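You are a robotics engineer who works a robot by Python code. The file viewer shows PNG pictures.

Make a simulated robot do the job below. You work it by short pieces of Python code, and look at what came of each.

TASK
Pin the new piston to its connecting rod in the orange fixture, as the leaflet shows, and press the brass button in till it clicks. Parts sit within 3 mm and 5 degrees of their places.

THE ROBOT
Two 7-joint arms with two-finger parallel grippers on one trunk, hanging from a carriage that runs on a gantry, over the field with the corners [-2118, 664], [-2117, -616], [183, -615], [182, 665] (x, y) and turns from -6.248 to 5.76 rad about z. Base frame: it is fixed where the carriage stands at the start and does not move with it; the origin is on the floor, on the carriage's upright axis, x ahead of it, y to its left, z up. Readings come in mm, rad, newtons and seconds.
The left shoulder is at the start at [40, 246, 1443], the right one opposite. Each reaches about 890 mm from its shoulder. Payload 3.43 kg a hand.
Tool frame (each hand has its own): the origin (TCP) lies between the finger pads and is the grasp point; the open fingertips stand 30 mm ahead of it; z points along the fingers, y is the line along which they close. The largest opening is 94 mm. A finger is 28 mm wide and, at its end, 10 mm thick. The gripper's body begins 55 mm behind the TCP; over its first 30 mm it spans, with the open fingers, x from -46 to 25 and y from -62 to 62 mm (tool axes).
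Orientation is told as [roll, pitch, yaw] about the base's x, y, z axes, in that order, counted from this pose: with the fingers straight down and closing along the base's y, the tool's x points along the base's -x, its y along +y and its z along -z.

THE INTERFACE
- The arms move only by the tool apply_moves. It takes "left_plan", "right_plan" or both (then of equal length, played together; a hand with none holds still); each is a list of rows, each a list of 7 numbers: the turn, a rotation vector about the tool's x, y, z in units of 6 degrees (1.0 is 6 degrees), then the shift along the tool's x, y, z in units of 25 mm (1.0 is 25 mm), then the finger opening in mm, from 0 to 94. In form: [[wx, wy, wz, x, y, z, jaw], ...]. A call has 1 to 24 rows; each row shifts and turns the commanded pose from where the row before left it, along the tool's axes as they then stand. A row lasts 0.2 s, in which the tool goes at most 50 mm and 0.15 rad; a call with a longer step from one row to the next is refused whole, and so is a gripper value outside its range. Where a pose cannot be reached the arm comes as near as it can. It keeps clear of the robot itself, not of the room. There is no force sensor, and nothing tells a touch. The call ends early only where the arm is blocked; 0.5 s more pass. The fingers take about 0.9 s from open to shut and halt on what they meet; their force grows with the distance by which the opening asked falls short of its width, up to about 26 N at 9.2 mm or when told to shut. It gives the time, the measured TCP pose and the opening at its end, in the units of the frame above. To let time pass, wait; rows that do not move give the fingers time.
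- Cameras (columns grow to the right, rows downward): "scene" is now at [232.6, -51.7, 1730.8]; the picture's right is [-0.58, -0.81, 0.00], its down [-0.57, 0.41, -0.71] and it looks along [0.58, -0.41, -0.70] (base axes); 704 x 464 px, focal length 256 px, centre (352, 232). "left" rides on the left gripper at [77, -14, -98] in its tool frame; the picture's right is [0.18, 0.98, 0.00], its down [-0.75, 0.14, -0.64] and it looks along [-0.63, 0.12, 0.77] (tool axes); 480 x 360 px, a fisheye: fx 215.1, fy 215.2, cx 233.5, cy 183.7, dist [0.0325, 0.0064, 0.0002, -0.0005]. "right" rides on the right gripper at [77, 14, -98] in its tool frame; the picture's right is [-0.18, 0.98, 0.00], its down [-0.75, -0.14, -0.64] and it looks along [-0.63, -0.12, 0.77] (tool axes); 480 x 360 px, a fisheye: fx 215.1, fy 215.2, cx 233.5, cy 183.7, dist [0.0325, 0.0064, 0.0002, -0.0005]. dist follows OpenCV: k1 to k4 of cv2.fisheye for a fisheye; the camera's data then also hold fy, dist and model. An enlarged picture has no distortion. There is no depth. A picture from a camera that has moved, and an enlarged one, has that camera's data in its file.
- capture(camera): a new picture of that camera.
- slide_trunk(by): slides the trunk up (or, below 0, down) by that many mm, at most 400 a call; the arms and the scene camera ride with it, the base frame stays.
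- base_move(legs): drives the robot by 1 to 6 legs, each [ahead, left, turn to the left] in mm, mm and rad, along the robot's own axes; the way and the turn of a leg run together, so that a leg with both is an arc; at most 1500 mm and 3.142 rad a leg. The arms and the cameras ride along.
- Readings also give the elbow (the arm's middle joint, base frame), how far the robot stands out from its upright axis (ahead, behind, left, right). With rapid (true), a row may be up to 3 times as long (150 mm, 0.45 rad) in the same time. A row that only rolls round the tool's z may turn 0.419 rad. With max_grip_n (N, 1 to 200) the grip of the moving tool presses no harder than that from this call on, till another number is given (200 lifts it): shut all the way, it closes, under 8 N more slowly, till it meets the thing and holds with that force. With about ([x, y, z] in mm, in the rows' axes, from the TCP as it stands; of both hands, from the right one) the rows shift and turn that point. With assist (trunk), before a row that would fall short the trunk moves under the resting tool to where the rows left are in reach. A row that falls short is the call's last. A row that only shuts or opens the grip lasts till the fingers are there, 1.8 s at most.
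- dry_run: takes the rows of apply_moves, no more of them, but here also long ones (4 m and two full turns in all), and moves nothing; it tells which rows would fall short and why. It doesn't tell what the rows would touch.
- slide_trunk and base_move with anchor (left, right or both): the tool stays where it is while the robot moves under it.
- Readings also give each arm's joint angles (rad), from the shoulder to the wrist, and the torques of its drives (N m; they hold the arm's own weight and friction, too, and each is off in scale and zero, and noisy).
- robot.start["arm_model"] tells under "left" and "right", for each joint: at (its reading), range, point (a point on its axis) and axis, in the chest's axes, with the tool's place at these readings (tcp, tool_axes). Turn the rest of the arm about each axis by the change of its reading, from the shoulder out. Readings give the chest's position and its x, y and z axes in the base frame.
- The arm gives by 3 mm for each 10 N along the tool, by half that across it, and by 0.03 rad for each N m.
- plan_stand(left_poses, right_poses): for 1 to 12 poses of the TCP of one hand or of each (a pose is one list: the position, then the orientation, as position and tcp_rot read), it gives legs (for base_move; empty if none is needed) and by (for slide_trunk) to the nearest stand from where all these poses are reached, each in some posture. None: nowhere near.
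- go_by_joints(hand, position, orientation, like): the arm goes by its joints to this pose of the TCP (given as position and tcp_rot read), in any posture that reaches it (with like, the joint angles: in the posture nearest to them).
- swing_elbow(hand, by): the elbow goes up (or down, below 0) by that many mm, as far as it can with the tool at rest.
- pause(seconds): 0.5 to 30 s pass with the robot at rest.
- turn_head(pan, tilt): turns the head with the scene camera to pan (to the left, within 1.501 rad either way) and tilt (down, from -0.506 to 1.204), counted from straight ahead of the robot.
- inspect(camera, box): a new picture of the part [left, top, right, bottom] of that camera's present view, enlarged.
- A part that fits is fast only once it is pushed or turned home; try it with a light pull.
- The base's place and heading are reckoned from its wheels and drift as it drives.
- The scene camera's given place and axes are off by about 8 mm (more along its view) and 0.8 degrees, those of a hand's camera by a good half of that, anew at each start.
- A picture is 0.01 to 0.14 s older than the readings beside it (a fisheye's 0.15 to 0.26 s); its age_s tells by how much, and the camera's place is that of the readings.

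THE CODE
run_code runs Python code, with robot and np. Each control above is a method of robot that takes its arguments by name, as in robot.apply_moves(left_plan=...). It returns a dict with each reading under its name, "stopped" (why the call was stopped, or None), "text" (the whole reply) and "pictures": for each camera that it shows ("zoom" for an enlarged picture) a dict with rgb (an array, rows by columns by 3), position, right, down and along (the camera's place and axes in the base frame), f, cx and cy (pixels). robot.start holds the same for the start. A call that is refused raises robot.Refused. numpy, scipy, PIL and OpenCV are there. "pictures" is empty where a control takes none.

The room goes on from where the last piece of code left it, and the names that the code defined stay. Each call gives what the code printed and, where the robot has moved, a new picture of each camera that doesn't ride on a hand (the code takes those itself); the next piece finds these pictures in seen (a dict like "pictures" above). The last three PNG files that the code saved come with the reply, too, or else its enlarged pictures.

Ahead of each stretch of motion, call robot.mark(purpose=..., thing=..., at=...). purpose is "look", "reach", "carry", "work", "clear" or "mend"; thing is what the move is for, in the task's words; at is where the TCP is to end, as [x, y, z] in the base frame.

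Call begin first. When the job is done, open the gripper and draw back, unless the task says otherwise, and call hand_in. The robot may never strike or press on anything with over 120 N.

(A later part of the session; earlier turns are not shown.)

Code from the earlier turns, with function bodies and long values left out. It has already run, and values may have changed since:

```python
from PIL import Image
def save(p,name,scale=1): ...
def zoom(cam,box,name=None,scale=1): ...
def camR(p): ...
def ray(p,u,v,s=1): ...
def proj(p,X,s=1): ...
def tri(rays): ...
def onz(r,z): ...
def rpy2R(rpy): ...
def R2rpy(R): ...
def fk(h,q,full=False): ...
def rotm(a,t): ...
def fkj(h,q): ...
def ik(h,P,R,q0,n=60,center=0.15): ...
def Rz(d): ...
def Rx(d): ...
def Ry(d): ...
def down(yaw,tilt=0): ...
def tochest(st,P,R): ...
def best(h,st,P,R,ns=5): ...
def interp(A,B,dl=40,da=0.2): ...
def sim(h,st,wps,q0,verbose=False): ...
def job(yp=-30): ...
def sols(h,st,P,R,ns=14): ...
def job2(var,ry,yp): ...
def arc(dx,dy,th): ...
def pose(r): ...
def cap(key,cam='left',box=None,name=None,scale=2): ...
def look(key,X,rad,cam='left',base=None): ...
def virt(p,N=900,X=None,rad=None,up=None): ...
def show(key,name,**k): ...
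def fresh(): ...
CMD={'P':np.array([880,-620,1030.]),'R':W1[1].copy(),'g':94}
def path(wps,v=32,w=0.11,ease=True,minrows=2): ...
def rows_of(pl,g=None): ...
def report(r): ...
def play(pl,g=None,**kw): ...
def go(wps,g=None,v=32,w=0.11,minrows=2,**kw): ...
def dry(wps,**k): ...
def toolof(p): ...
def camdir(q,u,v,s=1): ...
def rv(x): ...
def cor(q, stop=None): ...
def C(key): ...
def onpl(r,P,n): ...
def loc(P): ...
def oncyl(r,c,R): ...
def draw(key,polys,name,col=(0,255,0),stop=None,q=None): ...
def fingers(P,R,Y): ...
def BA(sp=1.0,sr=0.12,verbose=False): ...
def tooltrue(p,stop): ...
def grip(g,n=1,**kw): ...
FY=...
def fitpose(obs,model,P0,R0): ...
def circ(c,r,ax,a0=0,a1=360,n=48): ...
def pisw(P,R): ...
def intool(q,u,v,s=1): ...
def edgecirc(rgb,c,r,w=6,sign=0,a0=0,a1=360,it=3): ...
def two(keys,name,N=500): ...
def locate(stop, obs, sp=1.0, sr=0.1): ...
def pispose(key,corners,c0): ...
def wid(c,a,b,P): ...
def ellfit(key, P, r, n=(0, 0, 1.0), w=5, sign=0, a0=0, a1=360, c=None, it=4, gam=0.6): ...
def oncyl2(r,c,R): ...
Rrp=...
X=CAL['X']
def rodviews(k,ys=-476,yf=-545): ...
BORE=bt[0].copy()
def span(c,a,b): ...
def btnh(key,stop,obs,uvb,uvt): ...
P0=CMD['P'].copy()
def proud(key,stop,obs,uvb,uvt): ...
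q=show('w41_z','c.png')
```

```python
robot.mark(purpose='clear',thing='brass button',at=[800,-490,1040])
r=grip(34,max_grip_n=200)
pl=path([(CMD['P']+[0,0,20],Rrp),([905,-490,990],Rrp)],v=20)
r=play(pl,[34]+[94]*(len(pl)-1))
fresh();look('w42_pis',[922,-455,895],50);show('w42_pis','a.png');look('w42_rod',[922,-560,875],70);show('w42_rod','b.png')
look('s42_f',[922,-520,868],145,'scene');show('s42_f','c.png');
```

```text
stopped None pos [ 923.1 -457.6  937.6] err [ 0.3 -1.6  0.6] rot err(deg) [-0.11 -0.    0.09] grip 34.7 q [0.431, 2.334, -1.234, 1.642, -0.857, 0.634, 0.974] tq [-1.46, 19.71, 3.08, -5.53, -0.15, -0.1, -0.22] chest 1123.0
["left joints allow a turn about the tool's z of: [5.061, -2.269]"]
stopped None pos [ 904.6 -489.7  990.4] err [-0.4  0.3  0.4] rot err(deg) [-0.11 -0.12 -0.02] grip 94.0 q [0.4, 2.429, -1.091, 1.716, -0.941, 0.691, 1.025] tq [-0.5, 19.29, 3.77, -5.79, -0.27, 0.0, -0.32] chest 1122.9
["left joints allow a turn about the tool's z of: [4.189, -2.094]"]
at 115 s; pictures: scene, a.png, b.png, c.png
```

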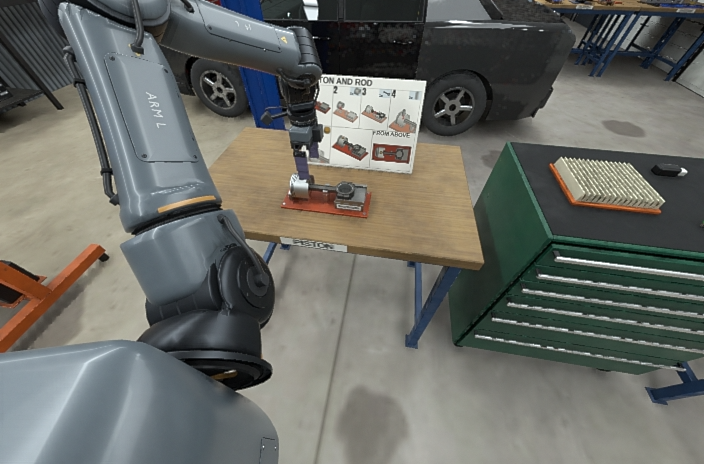

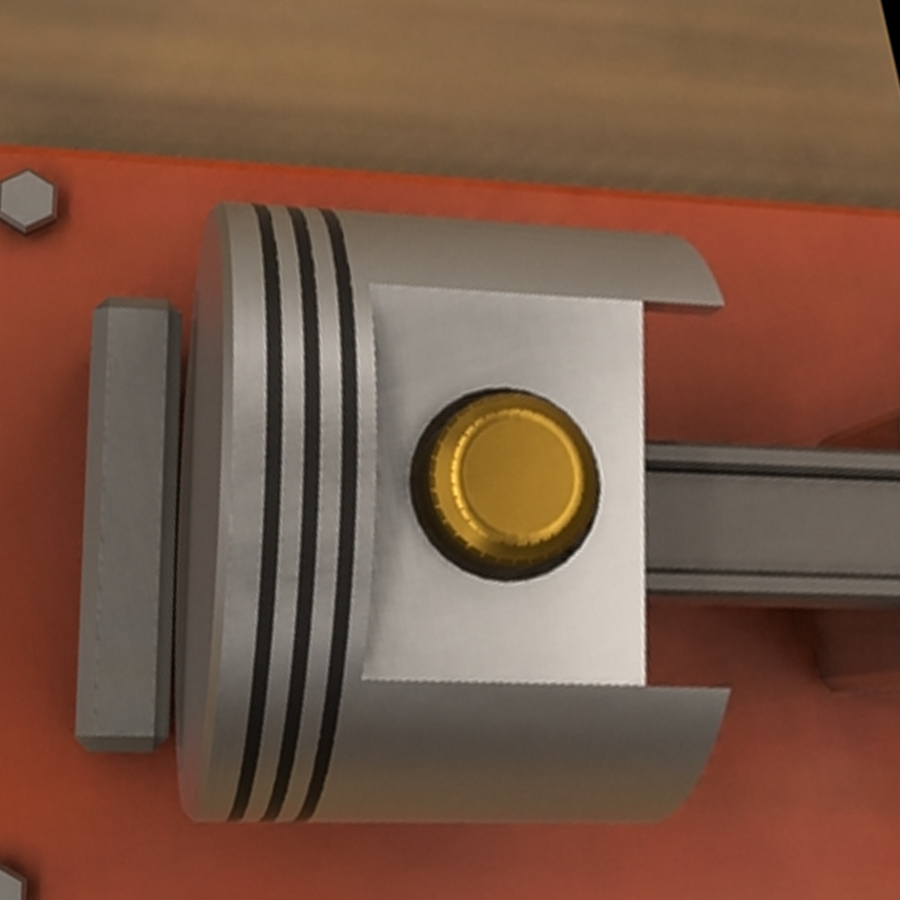

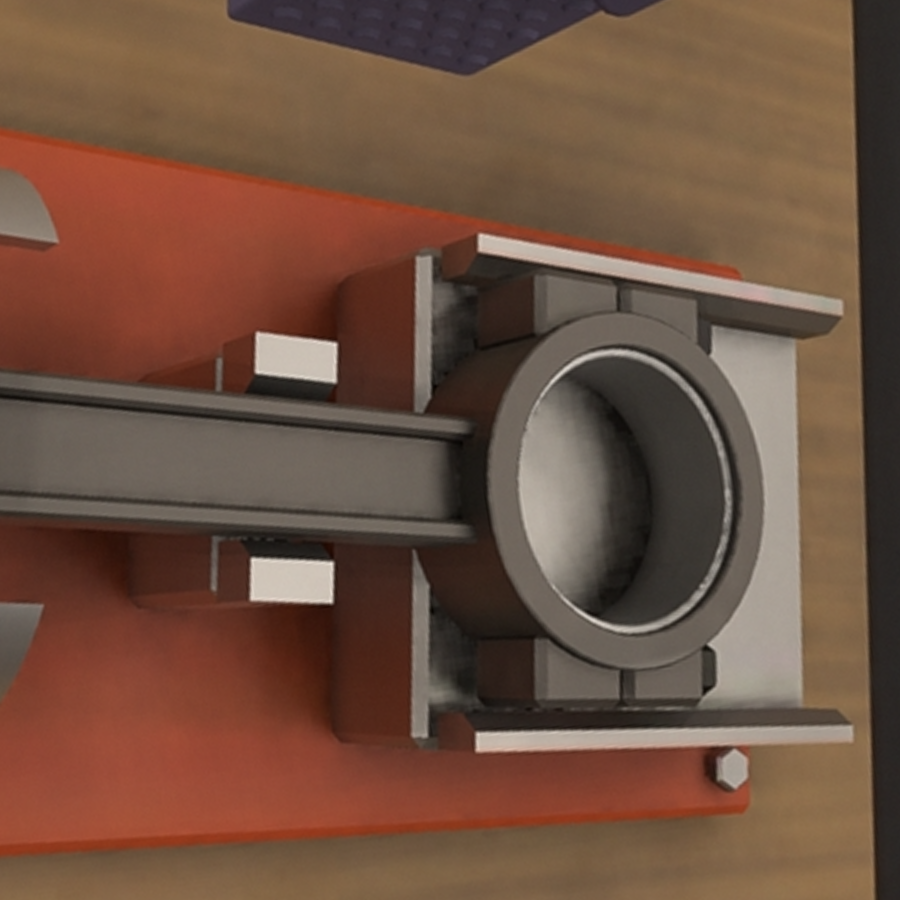

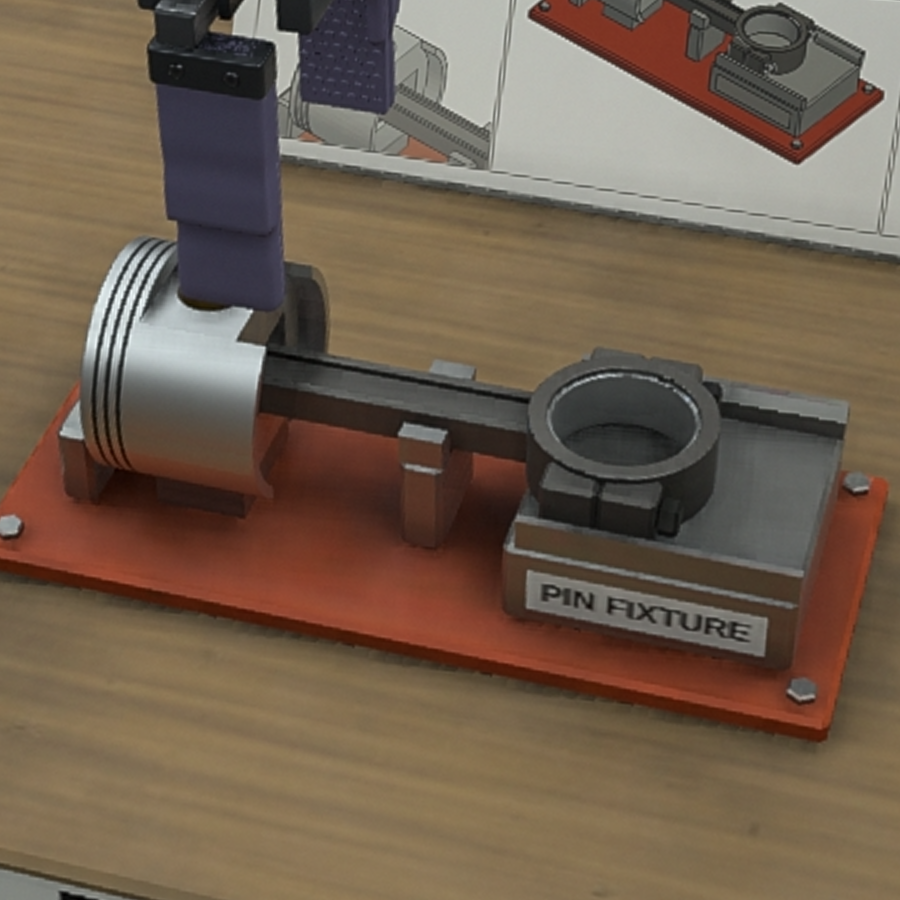

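```python
Pt,Rt=locate('w42',{'w42_pis':dict(boltFL=(27,199)),'w42_rod':dict(fFoL=(256,331),fFoR=(337,343),fFiL=(255,373),fFiR=(336,383),fNiL=(250,556),fNiR=(333,561),fNoL=(249,601),fNoR=(333,604),rFoL=(478,233),rNoL=(476,752),boltNR=(733,769))})
c=C('w42_pis');F,N=onz(ray(c,643,300),902.8),onz(ray(c,644,686),902.8)
b=ellfit('w42_pis',BORE,10.95,w=6,a0=20,a1=200)
print('bore vs seat hole',(b[0]-X['hole'])[:2],b[1],'piston yaw vs fixture',np.degrees(np.arctan2((F-N)[1],(F-N)[0]))-FY,'flat width',np.linalg.norm(F-N))
c=C('w42_rod');e=ellfit('w42_rod',onz(ray(c,628,490),882.5),22.3,sign=1,w=5);d=e[0]-b[0];print('big end',e,'dist',np.linalg.norm(d[:2]),'rod yaw vs fixture',np.degrees(np.arctan2(d[0],-d[1]))-FY)
r=go([([800,-495,1035],Rrp)],v=30)
fresh();look('s43_f',[922,-520,868],145,'scene');show('s43_f','a.png');look('s43_z',BORE+[0,0,-10],50,'scene');show('s43_z','b.png');
```

```text
locate w42 [ 0.13  0.11  0.04  1.1  -0.88  0.24] resid(sigma) [0.85 0.78 0.47 0.53 0.56 0.43 0.24 0.67 0.48 0.64 0.48 1.19]
bore vs seat hole [-0.36 -0.47] 10.84 piston yaw vs fixture -0.5364732904570514 flat width 44.13782283614419
big end (array([ 922.83, -588.54,  882.5 ]), np.float64(22.43), 0.095) dist 133.43509538393587 rod yaw vs fixture 0.07435027045188058
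stopped None pos [ 799.1 -495.3 1035.9] err [-0.9 -0.3  0.9] rot err(deg) [-0.17 -0.29 -0.08] grip 94.0 q [0.763, 2.564, -0.949, 2.058, -1.304, 0.607, 1.075] tq [-5.58, 12.6, 5.21, -5.72, -0.19, 0.07, -0.32] chest 1123.1
["left joints allow a turn about the tool's z of: [4.014, -1.92]"]
at 116 s; pictures: scene, a.png, b.png
```

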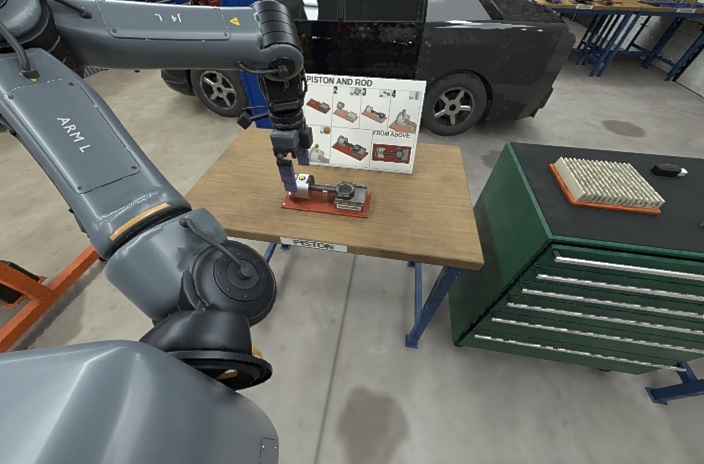

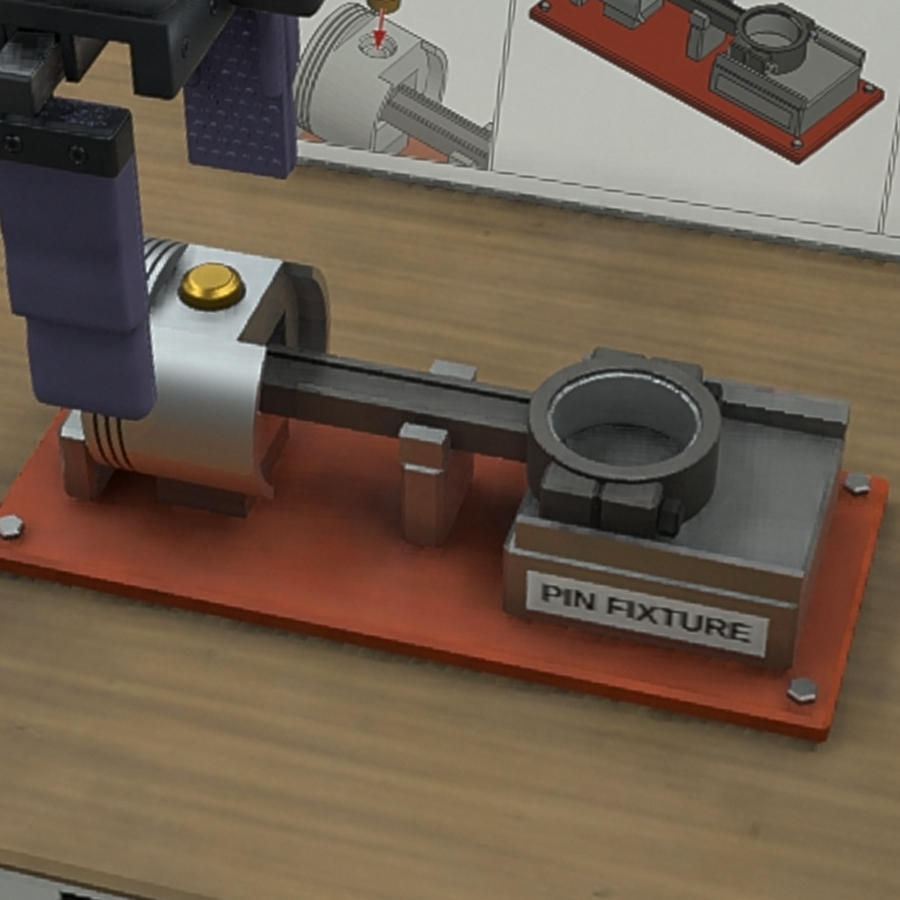

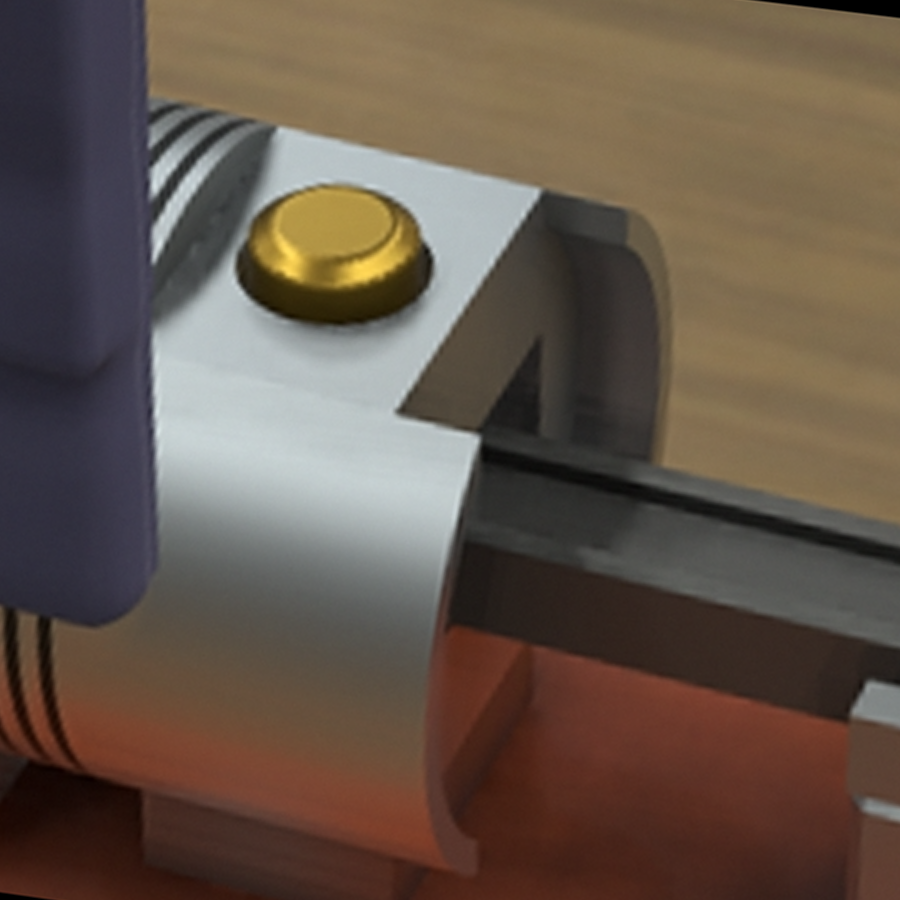

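```python
c=C('w42_rod');f,bk=onz(ray(c,488,482),882.2),onz(ray(c,764,495),882.0);m=(f+bk)/2;print(f,bk,m,'dist',np.linalg.norm((m-b[0])[:2]))
locate('s43',{'s43_z':dict(qFflat=(542,190),qNflat=(397,412),qFlo=(277,127))},sp=2,sr=0.2)
print('button top',onpl(ray(C('s43_z'),335,222),BORE,np.array([1.,0,0]))-BORE)
```

```text
[ 922.1  -560.74  882.2 ] [ 924.15 -621.    882.  ] [ 923.13 -590.87  882.1 ] dist 135.76694430042036
locate s43 [ 0.02 -0.    0.   -0.03 -0.03 -0.06] resid(sigma) [0.26 0.31 0.08]
button top [ 0.   -0.11  6.03]
at 116 s; pictures: none, as the robot has not moved
```

Request:
hand_in()

```text
Handed in.
```

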